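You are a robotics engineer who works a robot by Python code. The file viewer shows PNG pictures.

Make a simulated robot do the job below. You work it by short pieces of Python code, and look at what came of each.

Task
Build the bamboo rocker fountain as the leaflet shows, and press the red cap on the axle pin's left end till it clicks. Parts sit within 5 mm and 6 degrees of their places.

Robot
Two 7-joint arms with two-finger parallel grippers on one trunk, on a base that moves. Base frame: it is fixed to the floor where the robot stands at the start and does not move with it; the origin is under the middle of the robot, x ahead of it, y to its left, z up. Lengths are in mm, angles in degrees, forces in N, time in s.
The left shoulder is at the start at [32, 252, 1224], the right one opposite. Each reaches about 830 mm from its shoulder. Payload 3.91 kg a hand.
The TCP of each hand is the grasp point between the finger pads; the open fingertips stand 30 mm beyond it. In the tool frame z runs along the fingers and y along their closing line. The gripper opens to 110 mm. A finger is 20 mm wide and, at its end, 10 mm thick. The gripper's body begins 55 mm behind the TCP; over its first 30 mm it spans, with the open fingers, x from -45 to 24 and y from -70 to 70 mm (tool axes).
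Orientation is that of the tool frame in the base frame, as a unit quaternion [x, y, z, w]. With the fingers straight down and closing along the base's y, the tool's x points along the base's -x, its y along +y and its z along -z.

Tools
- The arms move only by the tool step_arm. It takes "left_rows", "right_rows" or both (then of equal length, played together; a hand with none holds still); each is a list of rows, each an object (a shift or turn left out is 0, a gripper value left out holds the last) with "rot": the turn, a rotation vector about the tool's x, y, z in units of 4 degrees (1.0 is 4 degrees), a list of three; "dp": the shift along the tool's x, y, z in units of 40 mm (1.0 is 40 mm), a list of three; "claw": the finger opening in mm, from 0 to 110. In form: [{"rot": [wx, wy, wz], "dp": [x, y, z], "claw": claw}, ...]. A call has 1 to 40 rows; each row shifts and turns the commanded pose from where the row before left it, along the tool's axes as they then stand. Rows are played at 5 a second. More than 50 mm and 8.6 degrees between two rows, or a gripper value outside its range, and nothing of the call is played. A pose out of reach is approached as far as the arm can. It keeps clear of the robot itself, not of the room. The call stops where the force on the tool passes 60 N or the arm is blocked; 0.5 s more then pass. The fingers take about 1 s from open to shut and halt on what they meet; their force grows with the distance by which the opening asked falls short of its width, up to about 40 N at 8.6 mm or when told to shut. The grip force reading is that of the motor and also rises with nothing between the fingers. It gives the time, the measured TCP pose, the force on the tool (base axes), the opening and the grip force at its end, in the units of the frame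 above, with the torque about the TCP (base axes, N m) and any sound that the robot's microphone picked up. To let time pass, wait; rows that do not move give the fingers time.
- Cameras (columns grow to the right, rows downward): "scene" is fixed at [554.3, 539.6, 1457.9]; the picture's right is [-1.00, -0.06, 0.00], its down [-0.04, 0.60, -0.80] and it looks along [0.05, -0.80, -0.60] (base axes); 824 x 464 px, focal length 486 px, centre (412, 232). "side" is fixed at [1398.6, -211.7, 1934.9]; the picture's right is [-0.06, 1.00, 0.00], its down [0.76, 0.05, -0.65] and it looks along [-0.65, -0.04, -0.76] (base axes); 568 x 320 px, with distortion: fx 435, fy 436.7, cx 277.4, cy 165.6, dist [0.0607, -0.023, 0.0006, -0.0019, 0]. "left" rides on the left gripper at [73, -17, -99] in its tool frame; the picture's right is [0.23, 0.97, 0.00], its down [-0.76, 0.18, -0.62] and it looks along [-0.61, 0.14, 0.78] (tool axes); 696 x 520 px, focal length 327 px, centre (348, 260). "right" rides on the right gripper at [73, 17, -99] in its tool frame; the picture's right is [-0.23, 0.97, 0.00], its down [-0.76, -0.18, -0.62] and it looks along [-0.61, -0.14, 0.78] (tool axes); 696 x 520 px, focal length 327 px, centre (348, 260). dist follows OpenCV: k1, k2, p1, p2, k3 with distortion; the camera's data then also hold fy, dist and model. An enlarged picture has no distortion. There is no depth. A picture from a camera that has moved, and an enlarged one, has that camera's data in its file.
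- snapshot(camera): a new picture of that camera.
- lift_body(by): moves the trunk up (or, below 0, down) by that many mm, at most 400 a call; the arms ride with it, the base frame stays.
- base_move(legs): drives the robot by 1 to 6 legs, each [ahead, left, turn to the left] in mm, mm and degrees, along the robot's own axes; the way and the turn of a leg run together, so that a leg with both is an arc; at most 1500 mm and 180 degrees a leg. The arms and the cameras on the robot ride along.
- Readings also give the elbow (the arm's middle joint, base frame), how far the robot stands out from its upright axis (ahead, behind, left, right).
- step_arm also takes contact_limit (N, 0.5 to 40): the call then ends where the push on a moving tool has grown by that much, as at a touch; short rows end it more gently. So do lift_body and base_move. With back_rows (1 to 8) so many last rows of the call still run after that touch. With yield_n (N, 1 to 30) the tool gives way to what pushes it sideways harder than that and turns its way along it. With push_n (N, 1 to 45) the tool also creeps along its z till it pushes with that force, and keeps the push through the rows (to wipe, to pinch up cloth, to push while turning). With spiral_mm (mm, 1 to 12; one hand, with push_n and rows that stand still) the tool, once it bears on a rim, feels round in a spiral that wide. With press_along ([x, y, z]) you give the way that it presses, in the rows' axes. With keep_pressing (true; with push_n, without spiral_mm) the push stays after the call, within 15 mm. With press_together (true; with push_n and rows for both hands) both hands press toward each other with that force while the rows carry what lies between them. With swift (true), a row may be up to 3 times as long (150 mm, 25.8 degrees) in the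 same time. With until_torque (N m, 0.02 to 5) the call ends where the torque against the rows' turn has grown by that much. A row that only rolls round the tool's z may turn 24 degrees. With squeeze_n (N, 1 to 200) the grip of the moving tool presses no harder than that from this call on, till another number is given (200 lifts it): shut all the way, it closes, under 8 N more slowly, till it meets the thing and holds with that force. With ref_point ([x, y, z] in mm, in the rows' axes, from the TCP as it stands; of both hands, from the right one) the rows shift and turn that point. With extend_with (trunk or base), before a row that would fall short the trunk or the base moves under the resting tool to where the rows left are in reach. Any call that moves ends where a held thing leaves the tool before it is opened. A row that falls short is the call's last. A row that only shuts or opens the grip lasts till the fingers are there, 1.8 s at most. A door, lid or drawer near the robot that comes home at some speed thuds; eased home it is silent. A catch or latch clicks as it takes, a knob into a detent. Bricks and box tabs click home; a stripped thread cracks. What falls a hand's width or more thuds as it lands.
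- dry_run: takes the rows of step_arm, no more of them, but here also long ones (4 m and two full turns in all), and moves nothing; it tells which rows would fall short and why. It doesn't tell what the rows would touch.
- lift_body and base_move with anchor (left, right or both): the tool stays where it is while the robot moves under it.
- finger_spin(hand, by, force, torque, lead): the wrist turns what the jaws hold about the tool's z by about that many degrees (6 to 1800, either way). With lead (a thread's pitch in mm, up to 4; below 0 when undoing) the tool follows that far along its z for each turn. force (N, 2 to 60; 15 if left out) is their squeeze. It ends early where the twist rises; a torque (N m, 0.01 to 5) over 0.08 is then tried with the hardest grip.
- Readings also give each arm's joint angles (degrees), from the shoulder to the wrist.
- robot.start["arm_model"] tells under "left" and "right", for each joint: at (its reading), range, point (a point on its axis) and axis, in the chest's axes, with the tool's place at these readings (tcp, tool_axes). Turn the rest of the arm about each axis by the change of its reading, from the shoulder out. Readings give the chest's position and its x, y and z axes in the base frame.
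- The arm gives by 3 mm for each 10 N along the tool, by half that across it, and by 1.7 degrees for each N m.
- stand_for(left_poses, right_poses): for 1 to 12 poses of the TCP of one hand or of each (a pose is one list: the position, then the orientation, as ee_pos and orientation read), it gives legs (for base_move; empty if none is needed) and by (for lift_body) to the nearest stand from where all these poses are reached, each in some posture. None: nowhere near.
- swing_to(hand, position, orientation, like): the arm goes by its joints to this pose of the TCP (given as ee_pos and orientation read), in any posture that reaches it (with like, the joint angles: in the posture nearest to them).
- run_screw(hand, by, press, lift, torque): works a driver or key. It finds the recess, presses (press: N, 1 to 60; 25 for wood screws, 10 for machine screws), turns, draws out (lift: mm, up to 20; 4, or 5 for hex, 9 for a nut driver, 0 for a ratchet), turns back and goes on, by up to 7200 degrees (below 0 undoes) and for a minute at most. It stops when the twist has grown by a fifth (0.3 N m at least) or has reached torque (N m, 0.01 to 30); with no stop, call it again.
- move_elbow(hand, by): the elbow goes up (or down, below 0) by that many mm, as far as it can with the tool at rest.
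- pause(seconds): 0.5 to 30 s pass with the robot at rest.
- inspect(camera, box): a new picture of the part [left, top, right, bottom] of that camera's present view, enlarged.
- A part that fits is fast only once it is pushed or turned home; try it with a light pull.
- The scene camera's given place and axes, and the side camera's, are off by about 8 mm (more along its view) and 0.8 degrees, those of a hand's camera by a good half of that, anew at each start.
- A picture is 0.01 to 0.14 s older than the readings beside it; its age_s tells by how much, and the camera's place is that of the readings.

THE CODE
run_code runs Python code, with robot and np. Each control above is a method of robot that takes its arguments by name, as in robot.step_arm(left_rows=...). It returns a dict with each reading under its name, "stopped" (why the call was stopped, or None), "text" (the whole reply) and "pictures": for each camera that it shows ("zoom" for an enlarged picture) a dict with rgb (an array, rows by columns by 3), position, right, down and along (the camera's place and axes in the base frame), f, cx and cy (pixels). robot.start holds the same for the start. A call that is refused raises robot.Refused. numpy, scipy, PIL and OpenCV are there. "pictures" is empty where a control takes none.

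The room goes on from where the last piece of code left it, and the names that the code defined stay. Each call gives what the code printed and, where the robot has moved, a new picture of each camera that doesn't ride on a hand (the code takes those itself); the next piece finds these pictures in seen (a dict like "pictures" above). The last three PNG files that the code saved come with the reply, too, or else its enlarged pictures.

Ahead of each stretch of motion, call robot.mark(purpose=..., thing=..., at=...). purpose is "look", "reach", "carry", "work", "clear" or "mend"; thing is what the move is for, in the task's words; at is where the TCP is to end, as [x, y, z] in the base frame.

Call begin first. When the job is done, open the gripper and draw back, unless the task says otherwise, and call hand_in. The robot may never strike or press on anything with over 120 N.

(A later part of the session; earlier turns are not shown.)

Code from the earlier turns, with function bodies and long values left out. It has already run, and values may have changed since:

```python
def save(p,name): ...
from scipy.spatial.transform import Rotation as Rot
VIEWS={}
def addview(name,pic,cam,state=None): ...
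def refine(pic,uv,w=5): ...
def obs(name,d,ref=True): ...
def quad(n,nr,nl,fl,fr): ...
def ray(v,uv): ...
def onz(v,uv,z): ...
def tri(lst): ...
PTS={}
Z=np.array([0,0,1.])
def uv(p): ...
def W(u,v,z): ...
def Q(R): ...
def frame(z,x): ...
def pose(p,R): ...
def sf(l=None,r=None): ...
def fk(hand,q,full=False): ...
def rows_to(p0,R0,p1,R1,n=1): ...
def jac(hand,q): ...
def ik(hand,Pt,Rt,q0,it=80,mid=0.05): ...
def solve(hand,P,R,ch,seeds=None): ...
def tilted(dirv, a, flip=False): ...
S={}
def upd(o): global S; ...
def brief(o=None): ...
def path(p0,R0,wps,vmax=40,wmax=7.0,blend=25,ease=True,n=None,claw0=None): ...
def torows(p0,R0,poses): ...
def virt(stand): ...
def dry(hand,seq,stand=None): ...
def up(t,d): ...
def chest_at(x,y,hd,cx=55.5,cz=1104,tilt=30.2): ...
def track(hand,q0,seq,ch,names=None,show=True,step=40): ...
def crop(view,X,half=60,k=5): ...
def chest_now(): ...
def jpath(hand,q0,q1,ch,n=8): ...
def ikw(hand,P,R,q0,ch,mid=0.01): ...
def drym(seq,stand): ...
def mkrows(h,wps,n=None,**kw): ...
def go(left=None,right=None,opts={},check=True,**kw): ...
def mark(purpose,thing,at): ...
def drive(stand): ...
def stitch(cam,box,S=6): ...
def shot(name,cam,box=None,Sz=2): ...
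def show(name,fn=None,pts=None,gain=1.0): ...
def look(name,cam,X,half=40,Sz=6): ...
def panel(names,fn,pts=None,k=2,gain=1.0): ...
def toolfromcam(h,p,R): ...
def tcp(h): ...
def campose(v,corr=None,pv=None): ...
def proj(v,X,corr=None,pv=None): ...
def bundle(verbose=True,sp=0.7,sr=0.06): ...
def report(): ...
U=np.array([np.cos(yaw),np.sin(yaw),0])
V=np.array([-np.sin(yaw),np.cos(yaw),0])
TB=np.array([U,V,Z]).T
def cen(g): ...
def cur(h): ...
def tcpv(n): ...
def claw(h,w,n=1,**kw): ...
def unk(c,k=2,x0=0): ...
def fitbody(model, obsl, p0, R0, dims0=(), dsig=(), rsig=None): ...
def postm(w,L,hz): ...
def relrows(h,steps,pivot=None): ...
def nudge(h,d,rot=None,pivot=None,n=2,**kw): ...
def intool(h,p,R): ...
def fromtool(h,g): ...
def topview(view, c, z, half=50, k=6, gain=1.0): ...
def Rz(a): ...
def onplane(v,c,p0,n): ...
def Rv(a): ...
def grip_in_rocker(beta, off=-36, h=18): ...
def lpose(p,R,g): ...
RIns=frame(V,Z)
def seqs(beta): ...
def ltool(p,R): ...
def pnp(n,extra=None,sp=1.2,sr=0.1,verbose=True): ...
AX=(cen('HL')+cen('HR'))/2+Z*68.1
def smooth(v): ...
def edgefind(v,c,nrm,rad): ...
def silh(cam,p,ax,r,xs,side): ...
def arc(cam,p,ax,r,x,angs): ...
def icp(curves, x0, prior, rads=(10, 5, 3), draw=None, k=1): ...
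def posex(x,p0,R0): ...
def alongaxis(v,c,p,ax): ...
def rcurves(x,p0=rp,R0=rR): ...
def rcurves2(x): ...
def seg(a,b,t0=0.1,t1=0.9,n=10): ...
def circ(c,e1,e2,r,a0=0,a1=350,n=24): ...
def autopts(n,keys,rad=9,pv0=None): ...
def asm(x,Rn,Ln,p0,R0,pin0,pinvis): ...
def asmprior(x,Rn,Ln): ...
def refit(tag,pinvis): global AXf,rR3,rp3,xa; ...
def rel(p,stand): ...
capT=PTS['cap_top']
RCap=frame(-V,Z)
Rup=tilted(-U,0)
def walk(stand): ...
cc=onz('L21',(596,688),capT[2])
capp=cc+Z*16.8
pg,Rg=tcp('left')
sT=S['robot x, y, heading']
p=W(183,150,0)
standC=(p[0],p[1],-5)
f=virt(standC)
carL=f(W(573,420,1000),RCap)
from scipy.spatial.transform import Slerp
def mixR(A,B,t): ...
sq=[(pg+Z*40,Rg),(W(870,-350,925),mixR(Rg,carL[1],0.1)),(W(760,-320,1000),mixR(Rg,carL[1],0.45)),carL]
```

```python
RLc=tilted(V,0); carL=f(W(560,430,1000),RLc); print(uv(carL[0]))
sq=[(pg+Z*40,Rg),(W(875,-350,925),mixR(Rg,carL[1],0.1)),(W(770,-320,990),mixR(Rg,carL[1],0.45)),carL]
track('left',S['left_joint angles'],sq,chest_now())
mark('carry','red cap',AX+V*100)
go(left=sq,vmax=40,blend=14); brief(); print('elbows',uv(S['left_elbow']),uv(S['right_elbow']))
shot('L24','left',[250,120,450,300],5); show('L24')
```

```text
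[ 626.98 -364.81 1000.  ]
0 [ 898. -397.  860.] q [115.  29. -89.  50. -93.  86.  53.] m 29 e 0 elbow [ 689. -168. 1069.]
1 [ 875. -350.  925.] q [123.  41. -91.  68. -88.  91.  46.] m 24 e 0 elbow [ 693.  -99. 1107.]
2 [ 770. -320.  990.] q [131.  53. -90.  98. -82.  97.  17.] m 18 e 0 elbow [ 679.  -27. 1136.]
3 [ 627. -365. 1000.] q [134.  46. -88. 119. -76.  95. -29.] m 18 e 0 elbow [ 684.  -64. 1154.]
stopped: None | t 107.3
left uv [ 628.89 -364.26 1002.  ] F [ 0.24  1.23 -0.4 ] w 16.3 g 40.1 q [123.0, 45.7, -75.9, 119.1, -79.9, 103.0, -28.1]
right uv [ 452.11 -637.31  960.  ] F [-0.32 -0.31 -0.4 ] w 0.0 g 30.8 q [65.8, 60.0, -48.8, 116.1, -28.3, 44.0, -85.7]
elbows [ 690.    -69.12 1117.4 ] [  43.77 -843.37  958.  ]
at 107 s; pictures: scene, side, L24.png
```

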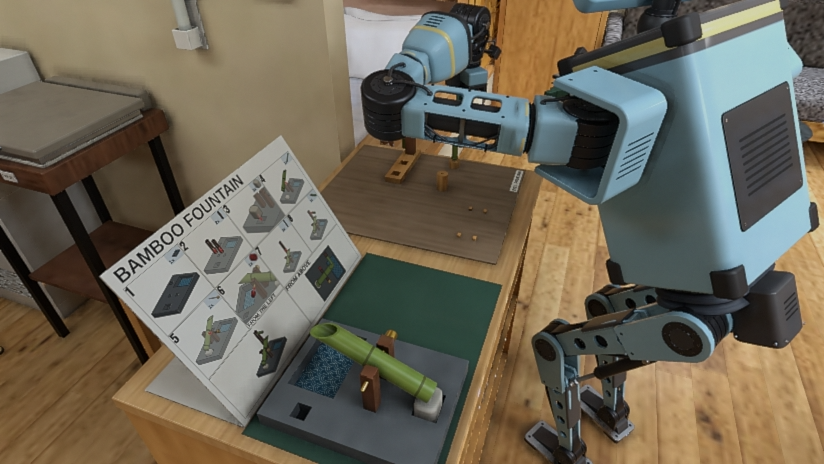

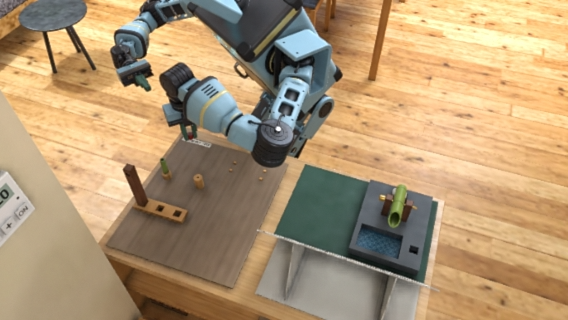

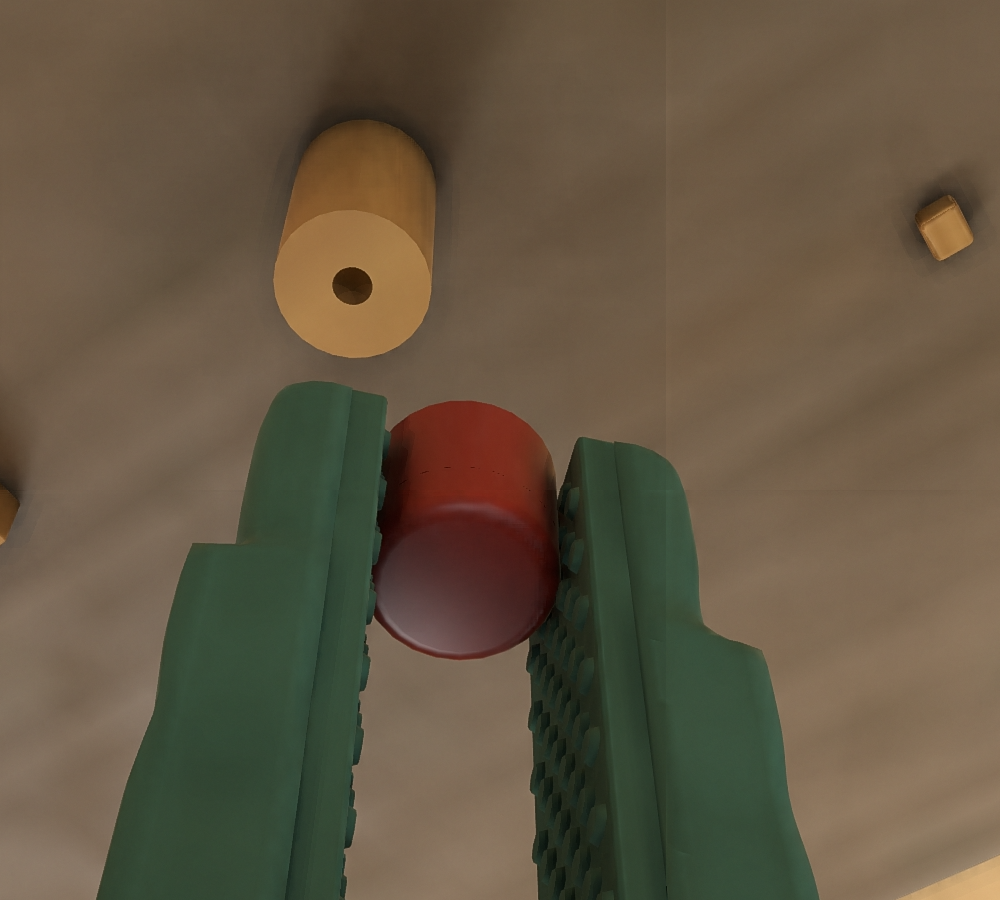

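```python
walk(standC); brief(); print('elbows',uv(S['left_elbow']),uv(S['right_elbow']))
preL=AX+V*(55+12+35.5); preR=AX-V*(57+6+30.5)
sqL=[(W(570,450,950),mixR(RLc,RCap,0.6)),(preL+V*20+Z*8,RCap),(preL,RCap)]
sqR=[(preR-V*45+Z*20,RIns),(preR-V*15,RIns),(preR,RIns)]
track('left',S['left_joint angles'],sqL,chest_now()); track('right',S['right_joint angles'],sqR,chest_now())
print(dry('left',sqL),dry('right',sqR))
```

```text
stand [141.4, -230.2, -38.2] wanted [219.76  87.72  -5.  ] stopped in leg 1: the robot was blocked (base on something outside, ahead, 0.04 m up); the commanded pose is now the measured one
stopped: stopped in leg 1: the robot was blocked (base on something outside, ahead, 0.04 m up); the commanded pose is now the measured one | t 114.9
left uv [ 672.35 -147.83 1001.1 ] F [ 0.07  0.44 -0.3 ] w 16.3 g 39.9 q [123.0, 45.7, -75.9, 119.1, -79.9, 103.0, -28.1]
right uv [ 556.47 -453.51  960.5 ] F [-0.47  0.17  0.3 ] w 0.0 g 31.1 q [65.8, 60.0, -48.8, 116.1, -28.3, 44.0, -85.7]
elbows [ 670.69  151.76 1117.7 ] [ 203.12 -738.44  956.4 ]
0 [570. 450. 950.] q [  96.  112.  -98.   49.  -25.  114. -134.] m 1 e 0 elbow [ 386.  366. 1133.]
1 [573. 401. 886.] q [  31.   78. -103.   12.   52.  115. -145.] m 0 e 164 elbow [ 464.  337. 1001.]
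2 [573. 381. 878.] q [  32.   88.  -90.   38.   30.  115. -155.] m 0 e 97 elbow [ 475.  345. 1054.]
0 [573. 140. 898.] q [ 72. -23. -82.  62. -62.  25. -78.] m 0 e 83 elbow [ 426. -360.  881.]
1 [573. 170. 878.] q [ 70. -23. -83.  54. -57.  26. -87.] m 0 e 147 elbow [ 416. -357.  872.]
2 [573. 185. 878.] q [ 70. -23. -85.  51. -54.  25. -89.] m 0 e 175 elbow [ 418. -357.  874.]
left hand would fall short: row 2, 3 (row 2: joint 6 at its end (1 is at the shoulder); short by 69.0 mm and 31.0 degrees; no clear posture reaches the last pose from here; it does with the base 0.0 mm ahead and 100.0 to the left; it does with the tool turned by [0.0, 0.0, 15.0] degrees about the base axes; with extend_with the robot looks for a place from which the rows are in reach) right hand would fall short: row 1, 2, 3 (row 1: the arm would meet the robot's body; short by 64.0 mm and 2.0 degrees; no clear posture reaches the last pose from here; it does with the base 141.0 mm ahead and 141.0 to the left; with extend_with the robot looks for a place from which the rows are in reach)
at 115 s; pictures: scene, side
```

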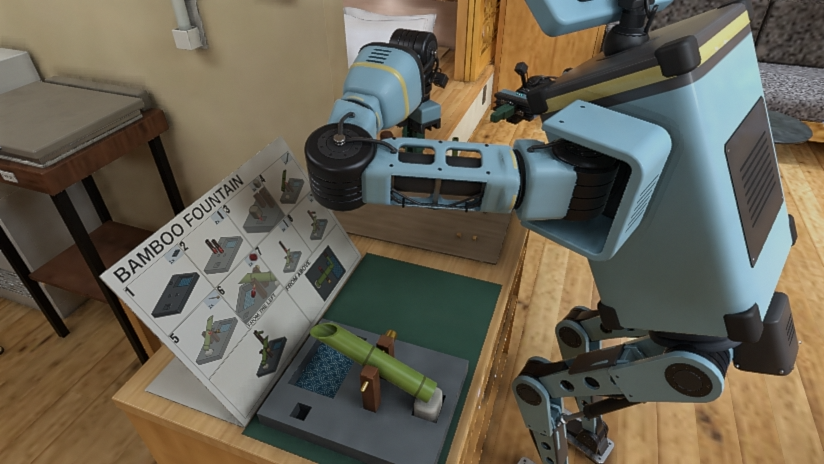

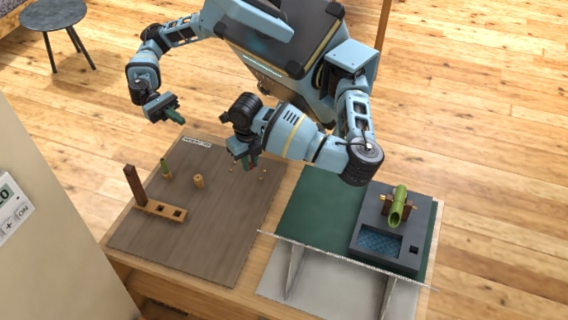

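```python
print(S['text'][-900:])
print('robot uv',uv([*S['robot x, y, heading'][:2],0]))
shot('sF','scene',[440,280,660,464],4); show('sF',pts={f'{u}{v}':W(u,v,0) for u in (400,435) for v in range(-300,301,100)})
look('s2','scene',AX,(110,75),4); look('d2','side',W(650,-300,800),(95,75),4); panel(['s2','d2'],'a.png',PTS,k=1.1,gain=1.2)
```

```text
.3]
left_ft_torque: [-0.04, -0.01, 0.02]
left_grip_width: 16.3
left_grip_force: 39.9
left_joint angles: [123.0, 45.7, -75.9, 119.1, -79.9, 103.0, -28.1]
left_elbow: [685.2, -57.9, 1117.7]
right_ee_pos: [393.5, -600.4, 960.5]
right_orientation: [0.636, 0.309, 0.635, -0.31]
right_wrist_force: [-0.4, 0.3, 0.3]
right_ft_torque: [0.04, 0.01, 0.02]
right_grip_width: 0.0
right_grip_force: 31.1
right_joint angles: [65.8, 60.0, -48.8, 116.1, -28.3, 44.0, -85.7]
right_elbow: [-29.4, -765.3, 956.4]
trunk travel left (down, up): [-361.0, 154.0]
robot x, y, heading: [141.4, -230.2, -38.2]
stands out: [490.0, 304.0, 541.0, 607.0]
chest position: [183.2, -262.9, 1106.8]
chest axes: [[0.6824, -0.5332, -0.5], [0.6155, 0.7881, -0.0005], [0.3944, -0.3074, 0.866]]
stops so far: 1
stopped in leg 1: the robot was blocked (base on something outside, ahead, 0.04 m up); the commanded pose is now the measured one
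robot uv [ 204.33 -176.74    0.  ]
panel widths [968, 836]
at 115 s; pictures: sF.png, a.png
```

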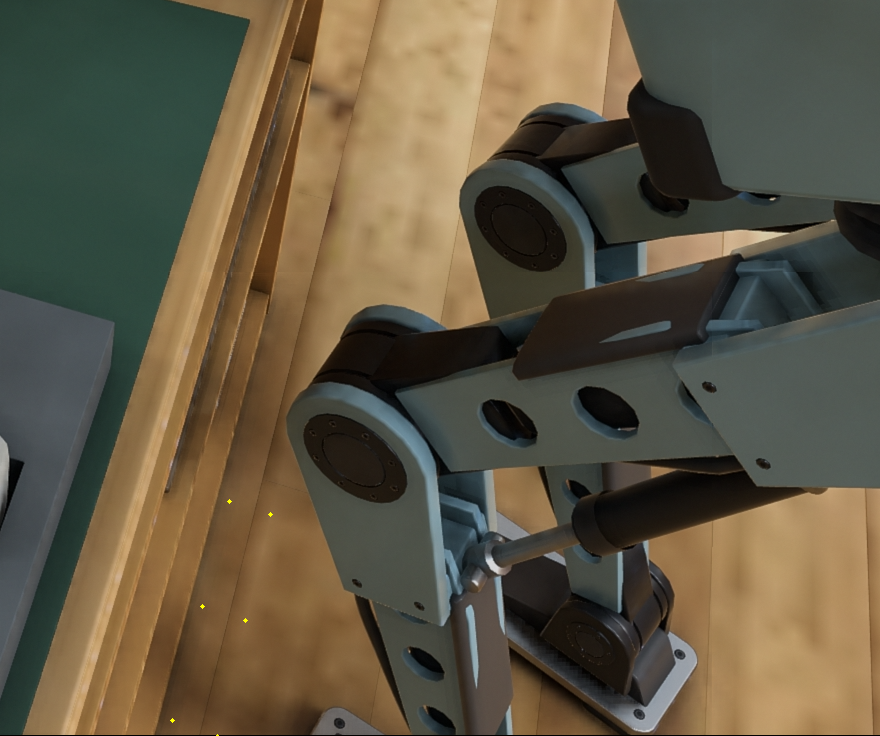

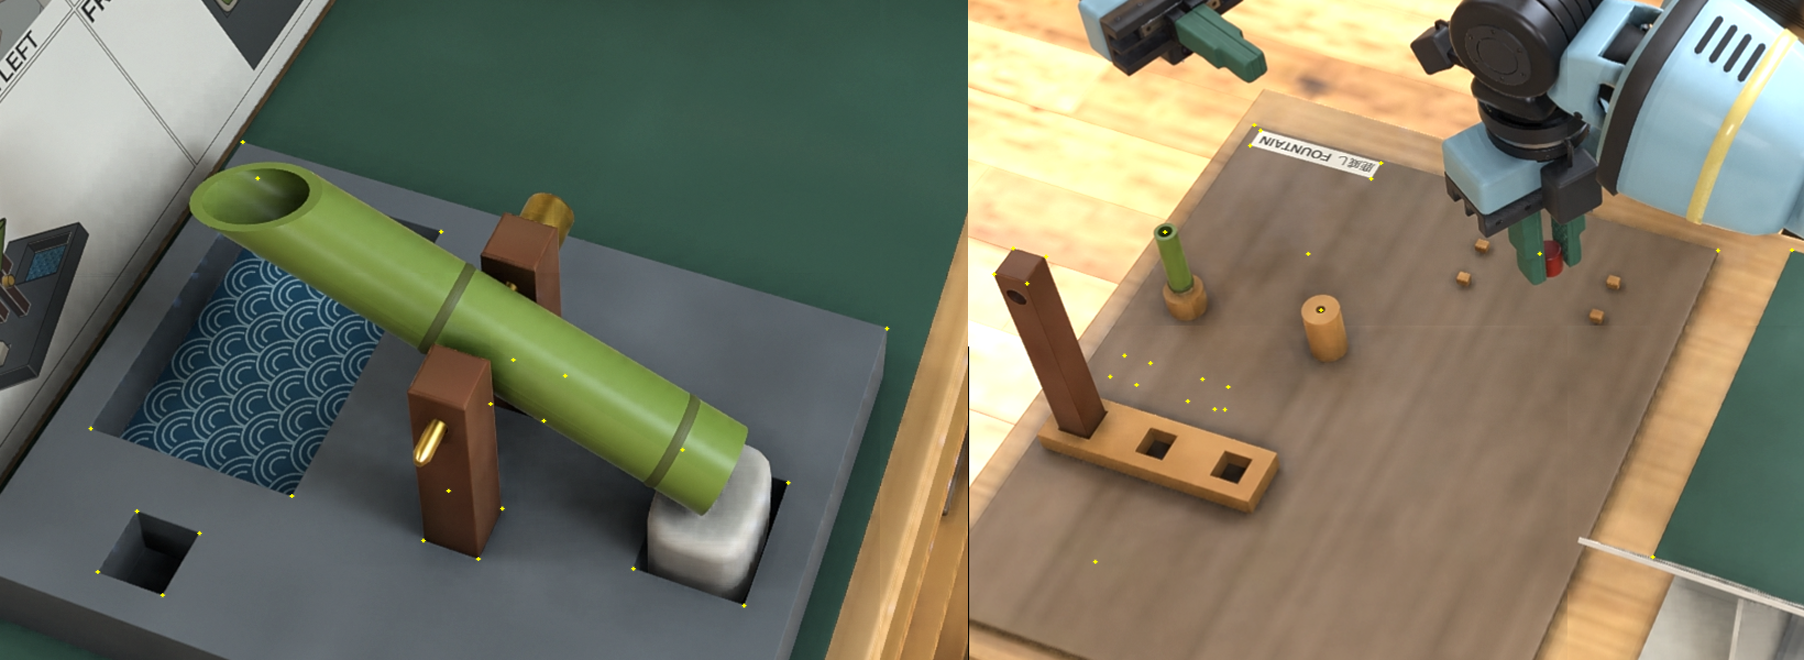

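```python
def legs_to(stands):
    x,y,hd=S['robot x, y, heading']; L_=[]
    for s_ in stands:
        t=s_[2]-hd; d=Rz(-hd-t/2)@np.array([s_[0]-x,s_[1]-y,0]); h=np.radians(abs(t))/2
        if h>1e-3: d=d*h/np.sin(h)
        L_.append([float(d[0]),float(d[1]),float(t)]); x,y,hd=s_
    return L_
p1=W(155,-60,0); p=W(170,135,0); standC=(p[0],p[1],-5.5)
mark('mend','way back to the base with the red cap',W(560,420,1000))
o=upd(robot.base_move(legs=legs_to([(p1[0],p1[1],-27),standC]))); print(o['robot x, y, heading'],standC,uv([*S['robot x, y, heading'][:2],0])); brief()
print('elbows',uv(S['left_elbow']),uv(S['right_elbow']))
track('left',S['left_joint angles'],sqL,chest_now()); track('right',S['right_joint angles'],sqR,chest_now())
print(dry('left',sqL),dry('right',sqR))
```

```text
[201.7, 81.2, -5.6] (np.float64(202.8353613561052), np.float64(77.34866633328735), -5.5) [167.75 138.33   0.  ]
stopped: None | t 118.5
left uv [ 548.37  413.33 1000.3 ] F [-0.13 -0.25 -0.2 ] w 16.3 g 40.4 q [123.0, 45.7, -75.9, 119.1, -79.9, 103.1, -28.1]
right uv [617.91  95.18 959.8 ] F [0.03 0.22 0.1 ] w 0.0 g 30.8 q [65.8, 60.0, -48.8, 116.1, -28.3, 44.0, -85.7]
elbows [ 386.51  663.95 1116.  ] [ 471.24 -336.17  957.1 ]
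0 [570. 450. 950.] q [ 99.  64. -69. 105. -48.  71. -70.] m 20 e 0 elbow [ 282.  714. 1045.]
1 [573. 401. 886.] q [ 70.  53. -57.  94. -25.  69. -98.] m 40 e 0 elbow [282. 677. 939.]
2 [573. 381. 878.] q [ 69.  51. -56.  95. -27.  66. -97.] m 49 e 0 elbow [285. 669. 928.]
0 [573. 140. 898.] q [ 53.  56. -51. 126. -41.  21. -87.] m 18 e 0 elbow [ 442. -330.  912.]
1 [573. 170. 878.] q [ 55.  50. -55. 122. -47.  19. -85.] m 22 e 0 elbow [ 452. -304.  890.]
2 [573. 185. 878.] q [ 57.  48. -58. 121. -50.  17. -82.] m 23 e 0 elbow [ 460. -293.  886.]
every row is in reach every row is in reach
at 119 s; pictures: scene, side
```

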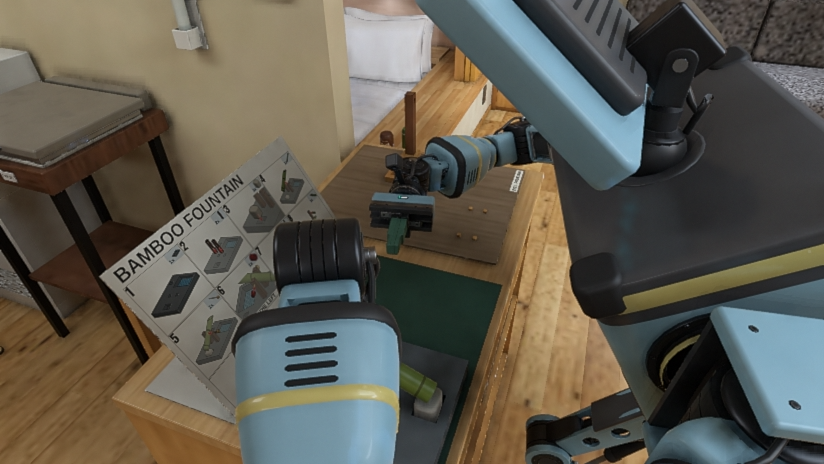

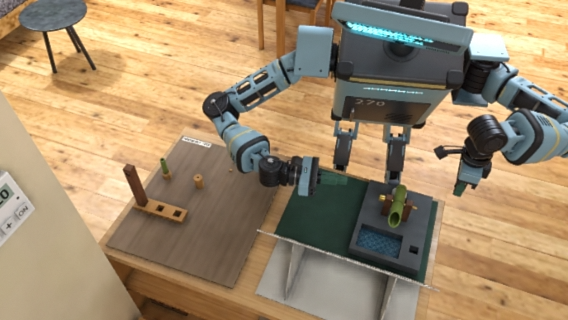

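```python
dr=tri([('R20',(472,275)),('L1',(1330,708))]); print('dresser corner',uv(dr))
assert uv(dr)[1]>950
mark('carry','red cap',preL)
go(left=sqL,right=sqR,vmax=30,blend=12); brief(); print('elbows',uv(S['left_elbow']),uv(S['right_elbow']))
shot('L25','left',[100,0,600,330],3.5); show('L25',pts={**PTS,'t':AX+V*53,'h':AX+V*39})
look('dA','side',AX,(50,25)); look('sA','scene',AX+V*60,(30,30)); panel(['dA','sA'],'a.png',[AX+V*d for d in (-56,39,53)],k=2,gain=1.3)
```

```text
dresser corner [505.08 346.33 965.37]
Traceback (most recent call last):
  File "code74", line 3, in <module>
    assert uv(dr)[1]>950
           ^^^^^^^^^^^^^
AssertionError
at 119 s; pictures: none, as the robot has not moved
```

```python
print(uv(onz('R20',(380,750),0)),uv(onz('R20',(30,822),0)),uv(onz('R20',(1118,495),0)),uv(onz('L1',(1330,708),0)),uv(onz('L1',(1330,708),400)),uv(onz('L1',(1330,708),800)))
shot('L25','left',[0,0,696,400],1.5); show('L25')
```

```text
[ -96.43 1509.65    0.  ] [-851.16 1496.91    0.  ] [1430.7  1904.22    0.  ] [ 339.71 1494.52    0.  ] [ 406.86 1018.53  400.  ] [474.02 542.54 800.  ]
at 119 s; pictures: L25.png
```

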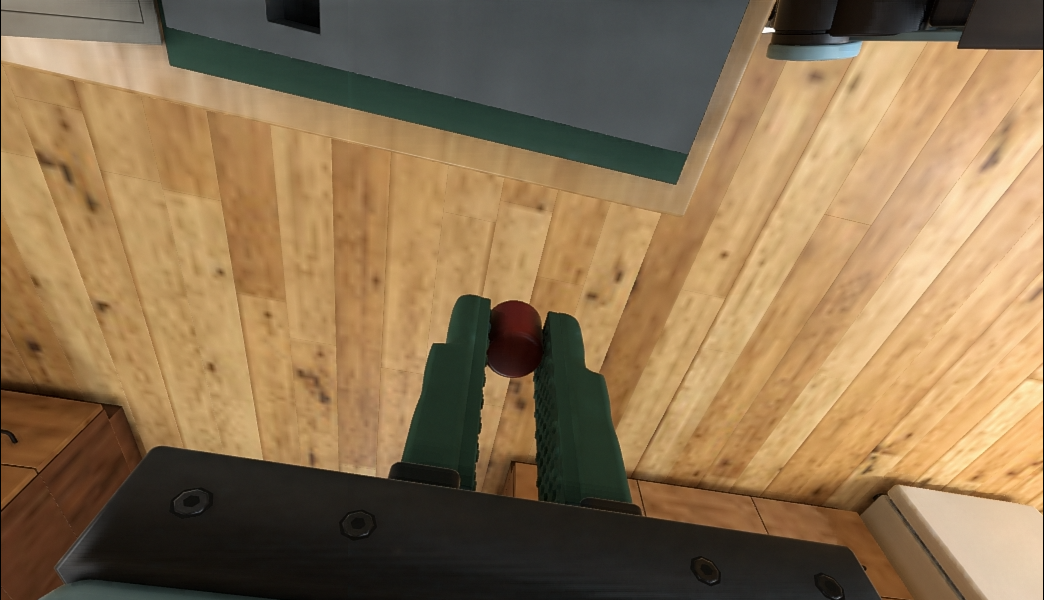

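```python
mark('carry','red cap',preL)
go(left=sqL,right=sqR,vmax=30,blend=12); brief(); print('elbows',uv(S['left_elbow']),uv(S['right_elbow']))
shot('L25','left',[100,0,600,330],3.5); show('L25',pts={**PTS,'t':AX+V*53,'h':AX+V*39})
look('dA','side',AX,(50,25)); look('sA','scene',AX+V*60,(30,30)); panel(['dA','sA'],'a.png',[AX+V*d for d in (-56,39,53)],k=2,gain=1.3)
```

```text
stopped: None | t 122.2
left uv [573.24 382.19 878.1 ] F [0.9  0.81 0.5 ] w 16.3 g 40.3 q [70.4, 52.0, -58.3, 95.2, -25.6, 65.7, -98.2]
right uv [574.26 188.24 877.1 ] F [ 0.72 -0.3   0.7 ] w 0.0 g 30.8 q [60.0, 48.6, -61.4, 120.8, -42.8, 16.2, -88.6]
elbows [286.74 675.24 935.2 ] [ 469.3  -290.31  891.6 ]
panel widths [1200, 720]
at 122 s; pictures: scene, side, L25.png, a.png
```

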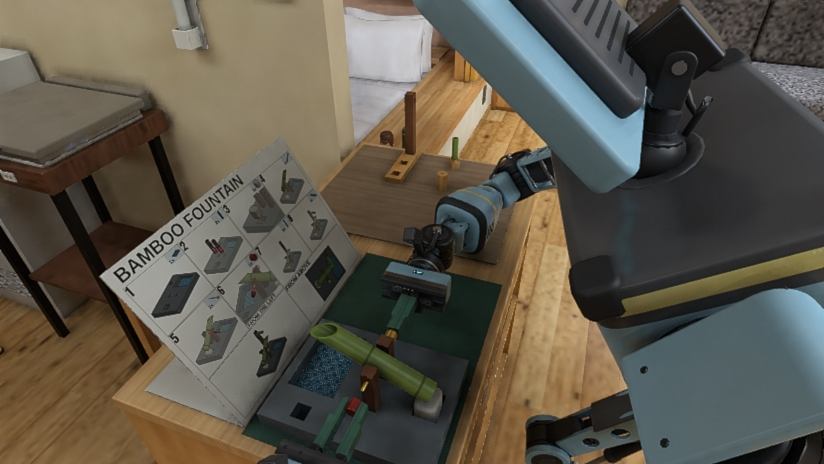

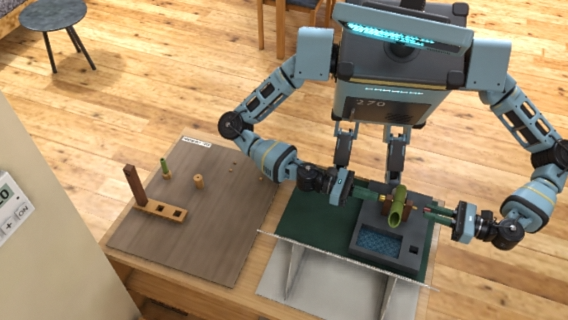

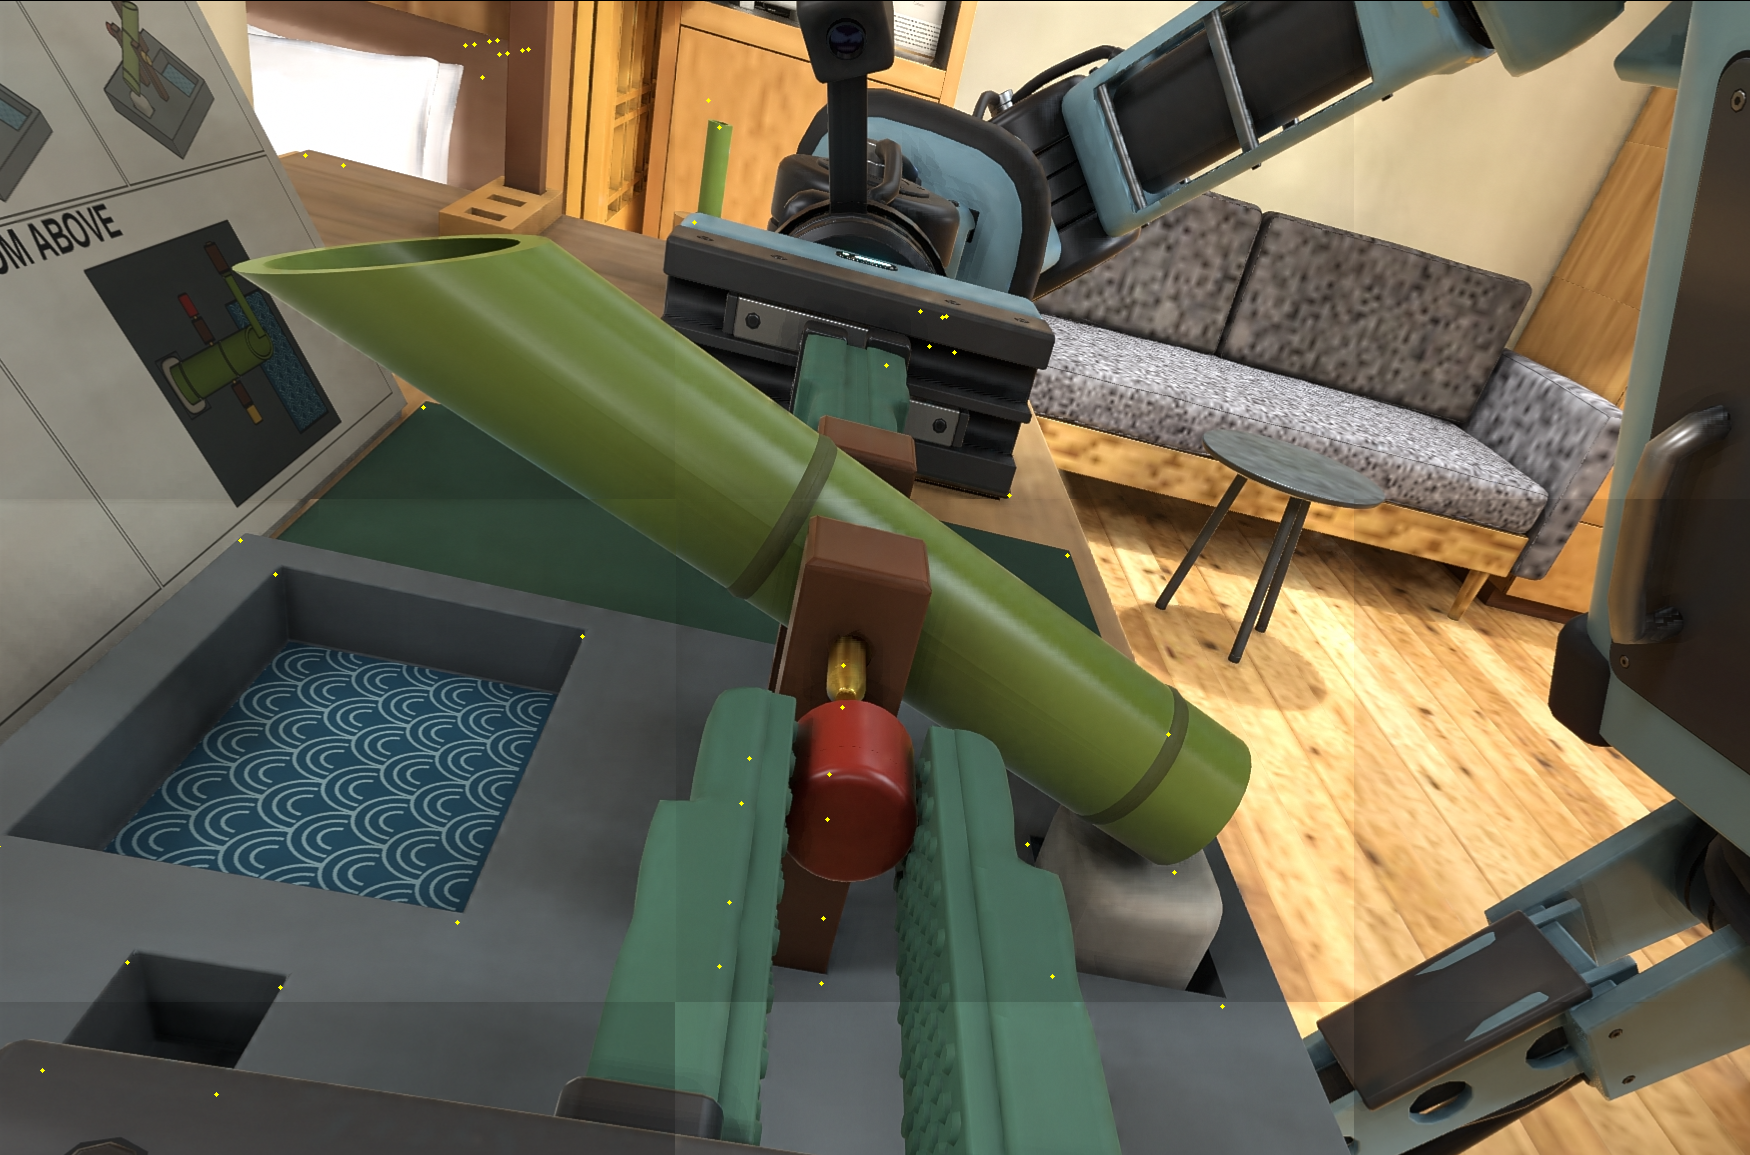

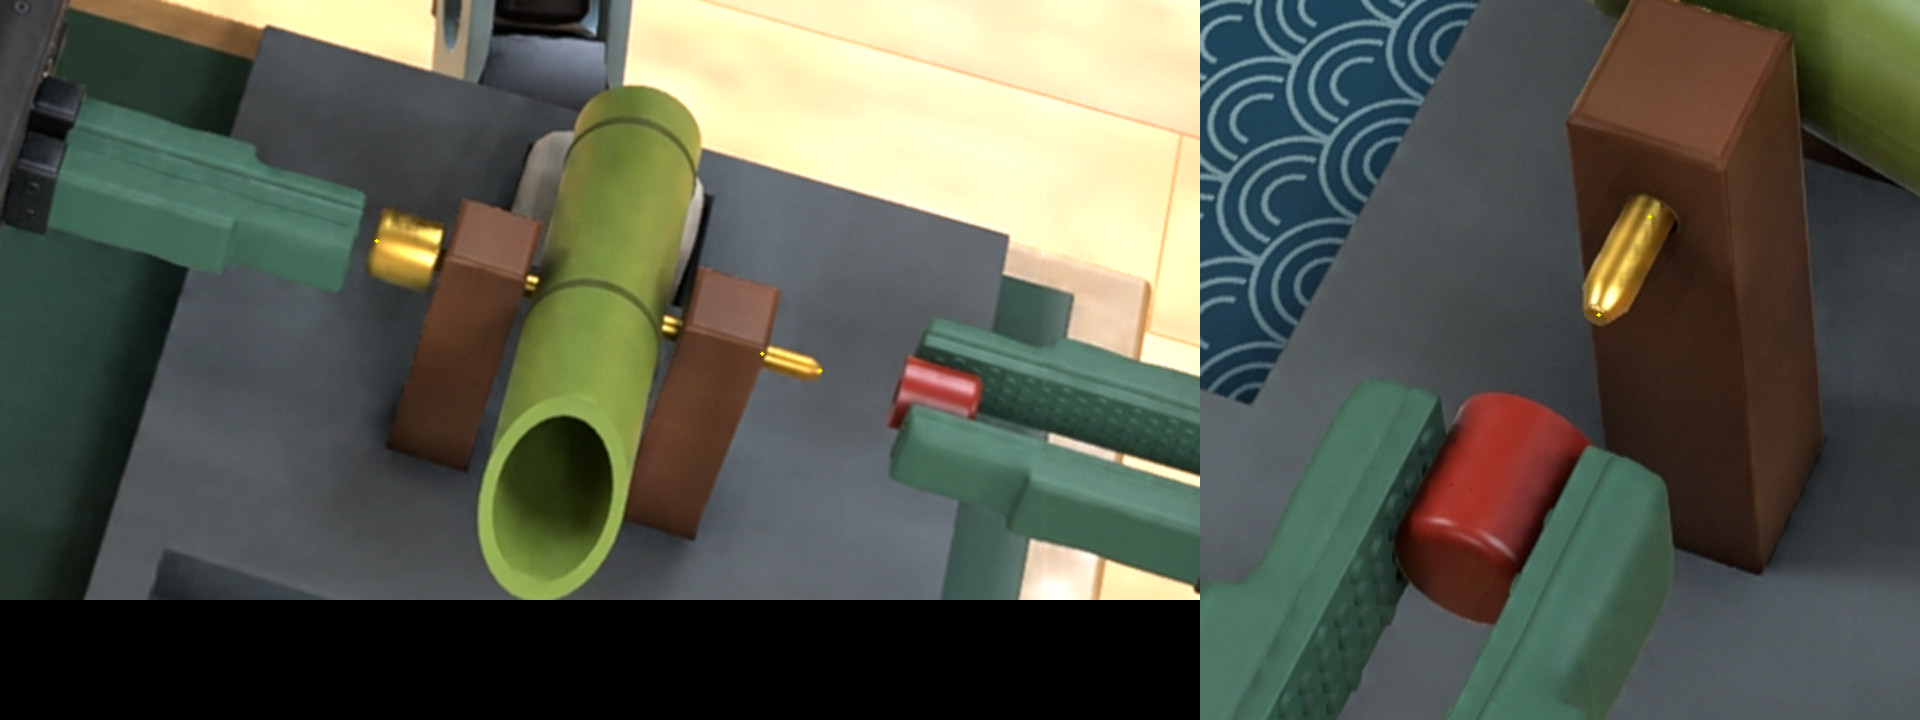

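```python
obs('L25',{'B_fr':(246,534),'P_fr':(281,566),'P_nr':(586,630),'P_nl':(463,912),'P_fl':(4,834),'HT_fr':(135,950),'HT_nr':(288,976),'S_nl':(1226,996),'M_nr':(1069,551),'HL_nl':(827,974)})
pnp('L25',sp=2)
shot('Lc','left',[305,170,380,260],6); VIEWS['Lc']['pv']=VIEWS['L25']['pv']; VIEWS['dA']['radk']=0.5
pl,Rl=tcpv('L25'); print('tool',uv(pl-AX),uv(Rl[:,2])*57.3)
c0=pl+Rl[:,2]*35+Rl[:,0]*0.7
def capc(x):
    c=c0+TB@x[:3]; ax=V+U*np.radians(x[3])+Z*np.radians(x[4]); ax/=np.linalg.norm(ax); r,Lc=x[5:7]; out=[]
    cL=campose(VIEWS['Lc'])[1]; cS=campose(VIEWS['sA'])[1]; cD=campose(VIEWS['dA'])[1]
    out.append(('Lc',arc(cL,c,ax,r,0,np.linspace(-50,60,16)),1)); out.append(('Lc',arc(cL,c,ax,r-0.2,Lc-0.9,np.linspace(125,235,16)),2))
    out.append(('sA',arc(cS,c,ax,r,0,np.linspace(-60,60,16)),.7)); out.append(('sA',arc(cS,c,ax,r-0.3,Lc-0.6,np.linspace(135,225,12)),1.5))
    out.append(('dA',arc(cD,c,ax,r,0,np.linspace(-50,50,10)),.7))
    for sd in(1,-1): out.append(('dA',silh(cD,c,ax,r,np.linspace(1,15,10),sd),1.0)); out.append(('sA',silh(cS,c,ax,r,np.linspace(2,14,10),sd),1.0))
    return out
xc=icp(capc,[0,0,0,0,0,8.6,17.8],lambda x:np.r_[x[:3]/2,(x[3:5]+uv(Rl[:,2])[[0,2]]*57.3)/0.7,(x[5:]-[8.6,17.8])/.5],rads=(10,6,3),draw=['Lc','sA','dA'],k=2.5)
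capo=c0+TB@xc[:3]; print(xc,'cap mouth',uv(capo-AX),'in tool',Rl.T@(capo-pl))
print('pin tip',uv(tri([('sA',unk((1599,313),2,1200)),('dA',unk((821,371)))])-AX))
```

```text
L25 pv [-0.97  1.63 -0.4  -0.06 -0.01 -0.03] res px [2.3 1.4]
tool [  0.   105.16   0.09] [ -0.11 -57.3    0.09]
median px by curve {'Lc': [0.1, 0.1], 'sA': [-0.2, 0.1, 0.8, -0.4], 'dA': [0.2, -0.5, 0.3]}
[-0.05  0.4  -0.12 -0.27 -3.83  8.38 18.92] cap mouth [-0.12 70.56  0.72] in tool [ 0.58  0.06 34.6 ]
pin tip [ 0.06 53.13  0.13]
at 122 s; pictures: fit.png
```

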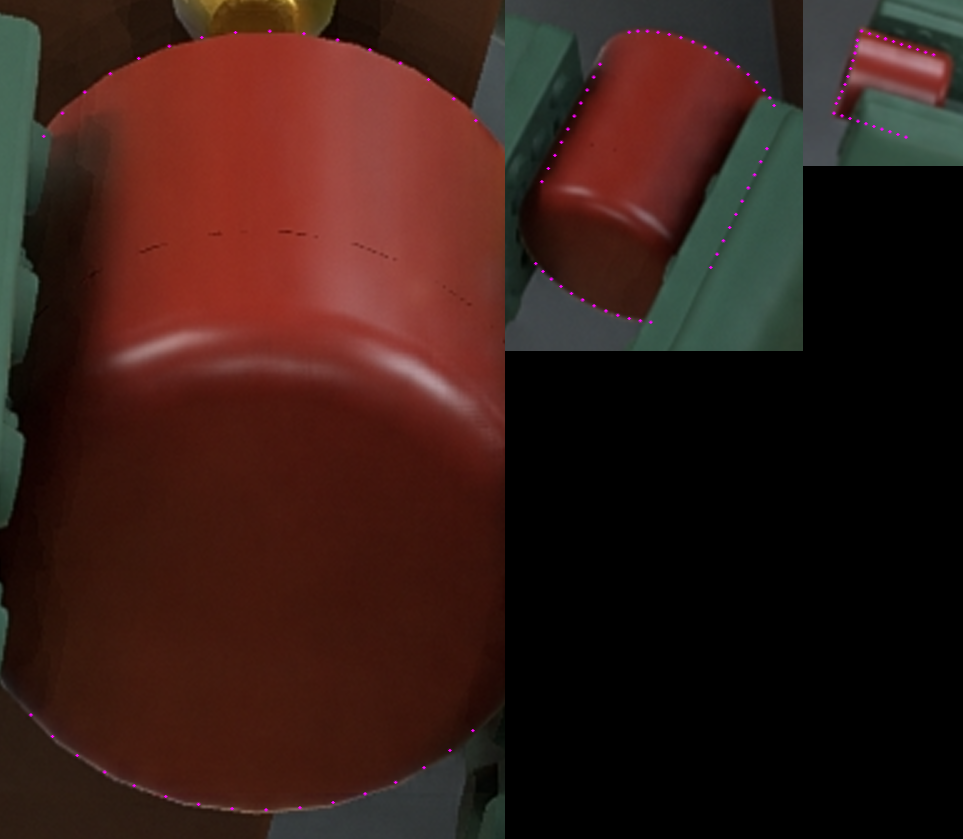

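```python
def capc2(x):
    out=capc(x[:7]); c=c0+TB@x[:3]; ax=V+U*np.radians(x[3])+Z*np.radians(x[4]); r,Lc=x[5:7]
    cL=campose(VIEWS['Lc'])[1]; cS=campose(VIEWS['sA'])[1]
    out[1]=('Lc',arc(cL,c,ax,x[7],Lc-0.9,np.linspace(125,235,16)),2); out[3]=('sA',arc(cS,c,ax,x[8],Lc-0.6,np.linspace(135,225,12)),1.5)
    return out
xc2=icp(capc2,[0,0,0,0,0,8.5,18,8.5,8.3],lambda x:np.r_[x[:3]/2,(x[3:5]+uv(Rl[:,2])[[0,2]]*57.3)/1.0,(x[5:]-[8.5,17.8,8.3,8.2])/[.3,.5,1,1]],rads=(8,4,3))
capo=c0+TB@xc2[:3]; print(xc2,'cap mouth',uv(capo-AX))
shot('R25','right',[250,30,450,230],5); show('R25',pts={'c':capo,'h':AX-V*57})
print('right tool',uv(tcp('right')[0]-AX))
```

```text
median px by curve {'Lc': [0.1, 0.1], 'sA': [-0.1, -0.0, 0.6, -0.5], 'dA': [0.2, -0.5, 0.3]}
[ 0.02  0.78 -0.31 -0.74 -0.57  8.51 18.08  7.71  8.77] cap mouth [-0.04 70.94  0.54]
right tool [  0.08 -91.29  -0.95]
at 122 s; pictures: R25.png
```

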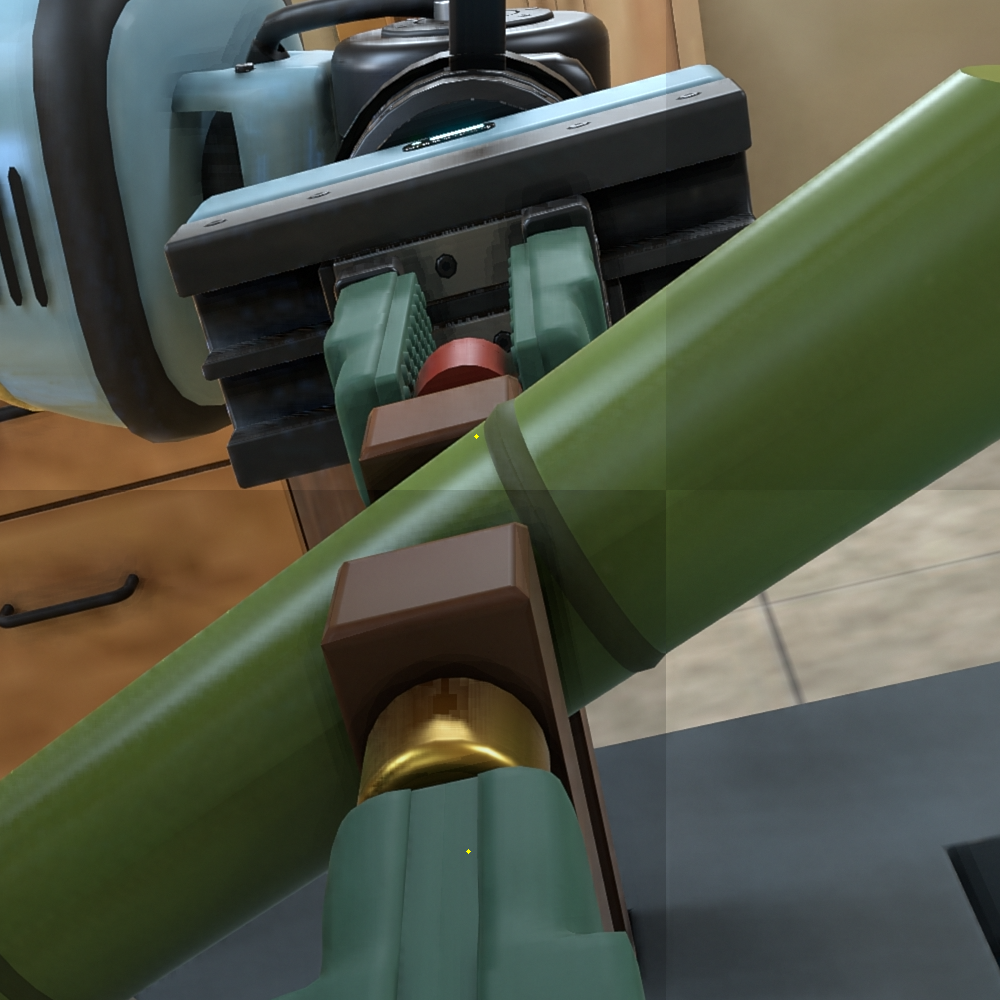

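```python
mark('work','red cap',AX+V*(42+34.5))
pr0=tcp('right')[0]; pl0=tcp('left')[0]
rs=[(V*2+Z*0.5,),(V*1.5,)]+[(V*1.0,)]*5
ls=[(-V*4-Z*0.3,),(-V*4-Z*0.2,),(-V*3,),(-V*1.5,)]+[(Z*0,)]*3
o=upd(robot.step_arm(right_rows=relrows('right',rs),left_rows=relrows('left',ls),contact_limit=3)); brief()
print(uv(tcp('right')[0]-pr0),uv(tcp('left')[0]-pl0))
def caplook():
    look('dA','side',AX,(50,22)); look('sA','scene',AX+V*55,(22,22)); VIEWS['dA']['radk']=0.5
    panel(['dA','sA'],'a.png',[AX+V*d for d in (-55,-39,39,42,55)],k=2.2,gain=1.3)
caplook()
shot('L26','left',[100,0,600,330],3.5); print(autopts('L26',['B_fr','P_fr','P_nr','P_nl','HT_fr','HT_nr','S_nl'],pv0=VIEWS['L25']['pv'])); pnp('L26',sp=2)
shot('Lc','left',[305,170,380,260],6); VIEWS['Lc']['pv']=VIEWS['L26']['pv']
pl,Rl=tcpv('L26'); c0=pl+Rl[:,2]*34.3+Rl[:,0]*0.45
xc2=icp(capc2,[0,0,0,0,0,8.5,18,7.7,8.7],lambda x:np.r_[x[:3]/2,(x[3:5]+uv(Rl[:,2])[[0,2]]*57.3)/1.0,(x[5:]-[8.5,18,7.7,8.7])/[.05,.2,.3,.3]],rads=(8,4,3))
print('cap mouth',uv(c0+TB@xc2[:3]-AX),'by hand cam',uv(c0-AX))
```

```text
stopped: None | t 123.9
left uv [574.86 369.8  879.1 ] F [ 0.68 -1.15 -0.1 ] w 16.3 g 40.0 q [70.3, 51.0, -58.7, 96.2, -26.5, 63.9, -97.6]
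right uv [573.86 195.14 878.8 ] F [-0.8  -0.46  0.7 ] w 0.0 g 31.7 q [61.4, 47.9, -62.7, 120.7, -43.5, 15.1, -87.7]
[0.51 6.83 1.03] [  1.93 -12.06  -0.53]
panel widths [1320, 581]
{'P_fr': array([-4.9, -3.2]), 'P_nr': array([-7. , -1.8]), 'S_nl': array([-5.4, -2. ])}
L26 pv [ 0.37  2.39  0.07 -0.01 -0.01 -0.06] res px [1.7 0.6]
median px by curve {'Lc': [0.1, -0.3], 'sA': [-0.4, -0.3, 0.8, -0.6], 'dA': [0.3, -0.6, 0.3]}
cap mouth [ 0.43 58.53 -0.47] by hand cam [ 0.46 58.84 -0.38]
at 124 s; pictures: scene, side, a.png
```

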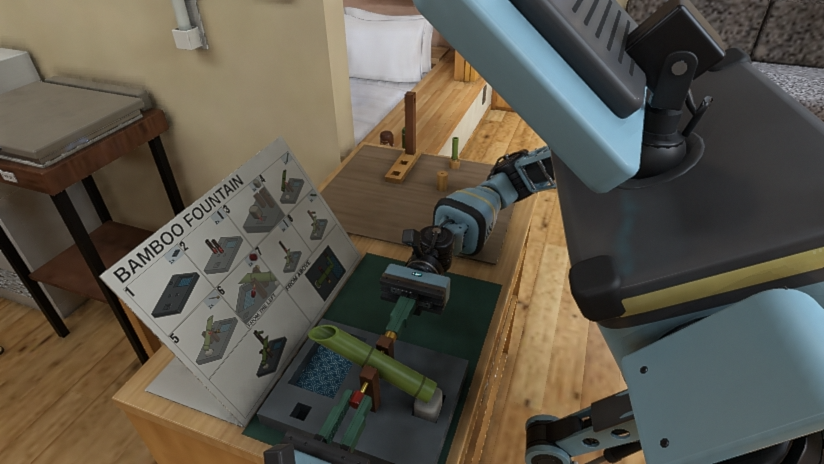

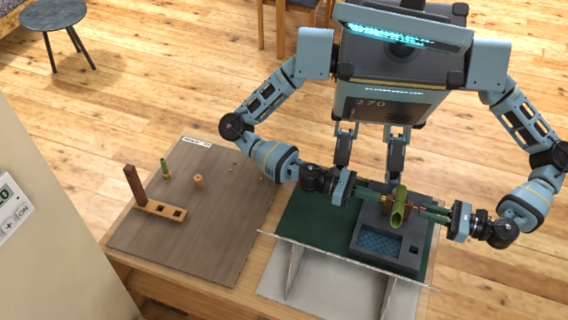

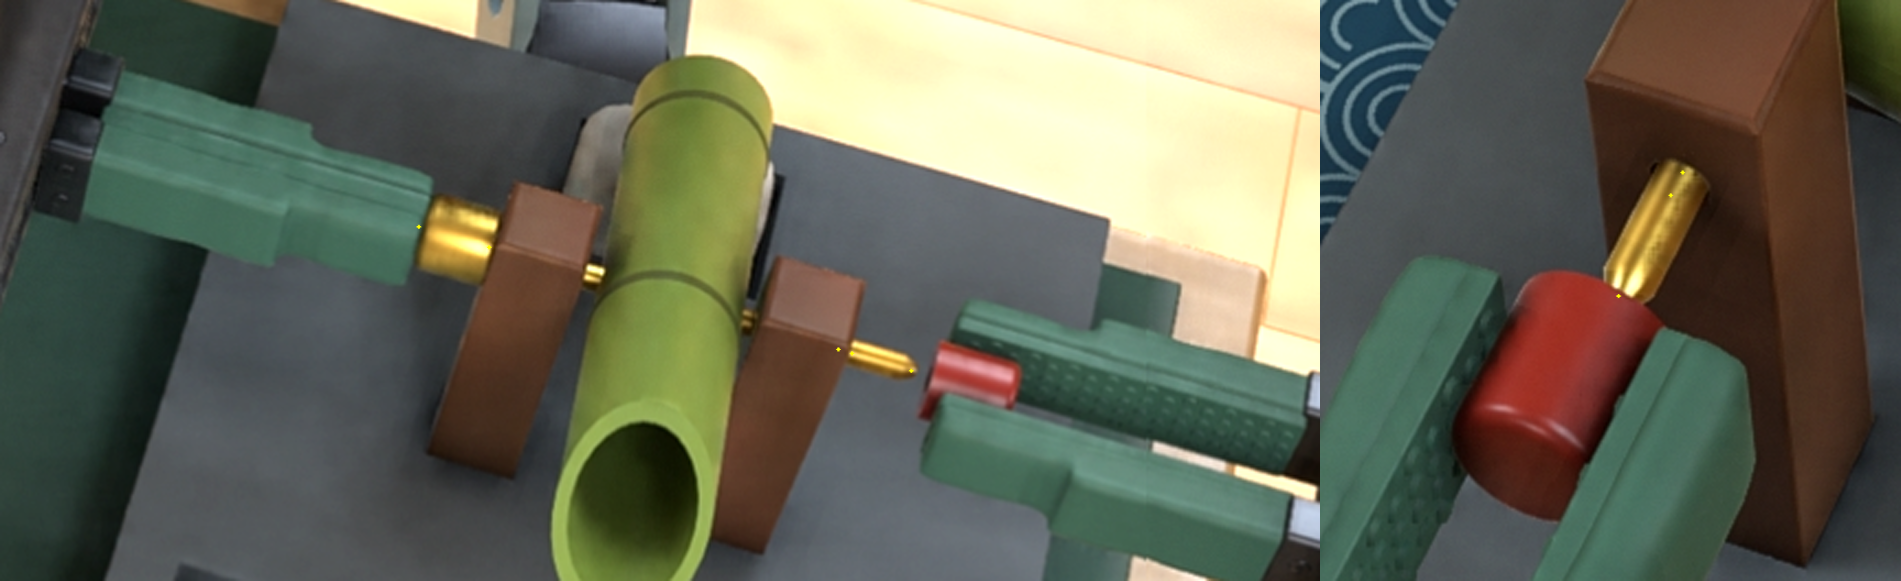

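```python
pl0=tcp('left')[0]
ls=[(-V*1.5-U*0.4+Z*0.4,)]+[(-V*1.5,)]*10
o=upd(robot.step_arm(left_rows=relrows('left',ls),contact_limit=4)); brief(); print(uv(tcp('left')[0]-pl0)); print(o['text'][-200:])
caplook()
```

```text
stopped: None | t 126.3
left uv [574.22 354.91 879.  ] F [-0.79  2.16 -0.1 ] w 16.3 g 40.2 q [71.2, 50.2, -60.5, 97.5, -26.6, 61.3, -97.6]
right uv [573.55 195.15 878.5 ] F [-0.25 -1.86  0.4 ] w 0.0 g 30.7 q [61.2, 47.8, -62.7, 120.6, -43.5, 15.1, -87.7]
[ -1.18 -14.38  -0.98]
8, 81.7, -5.6]
stands out: [530.0, 304.0, 569.0, 555.0]
chest position: [255.3, 74.9, 1105.4]
chest axes: [[0.8614, -0.0807, -0.5014], [0.0933, 0.9956, 0.0], [0.4992, -0.0468, 0.8652]]
stops so far: 1
panel widths [1320, 581]
at 126 s; pictures: scene, side, a.png
```

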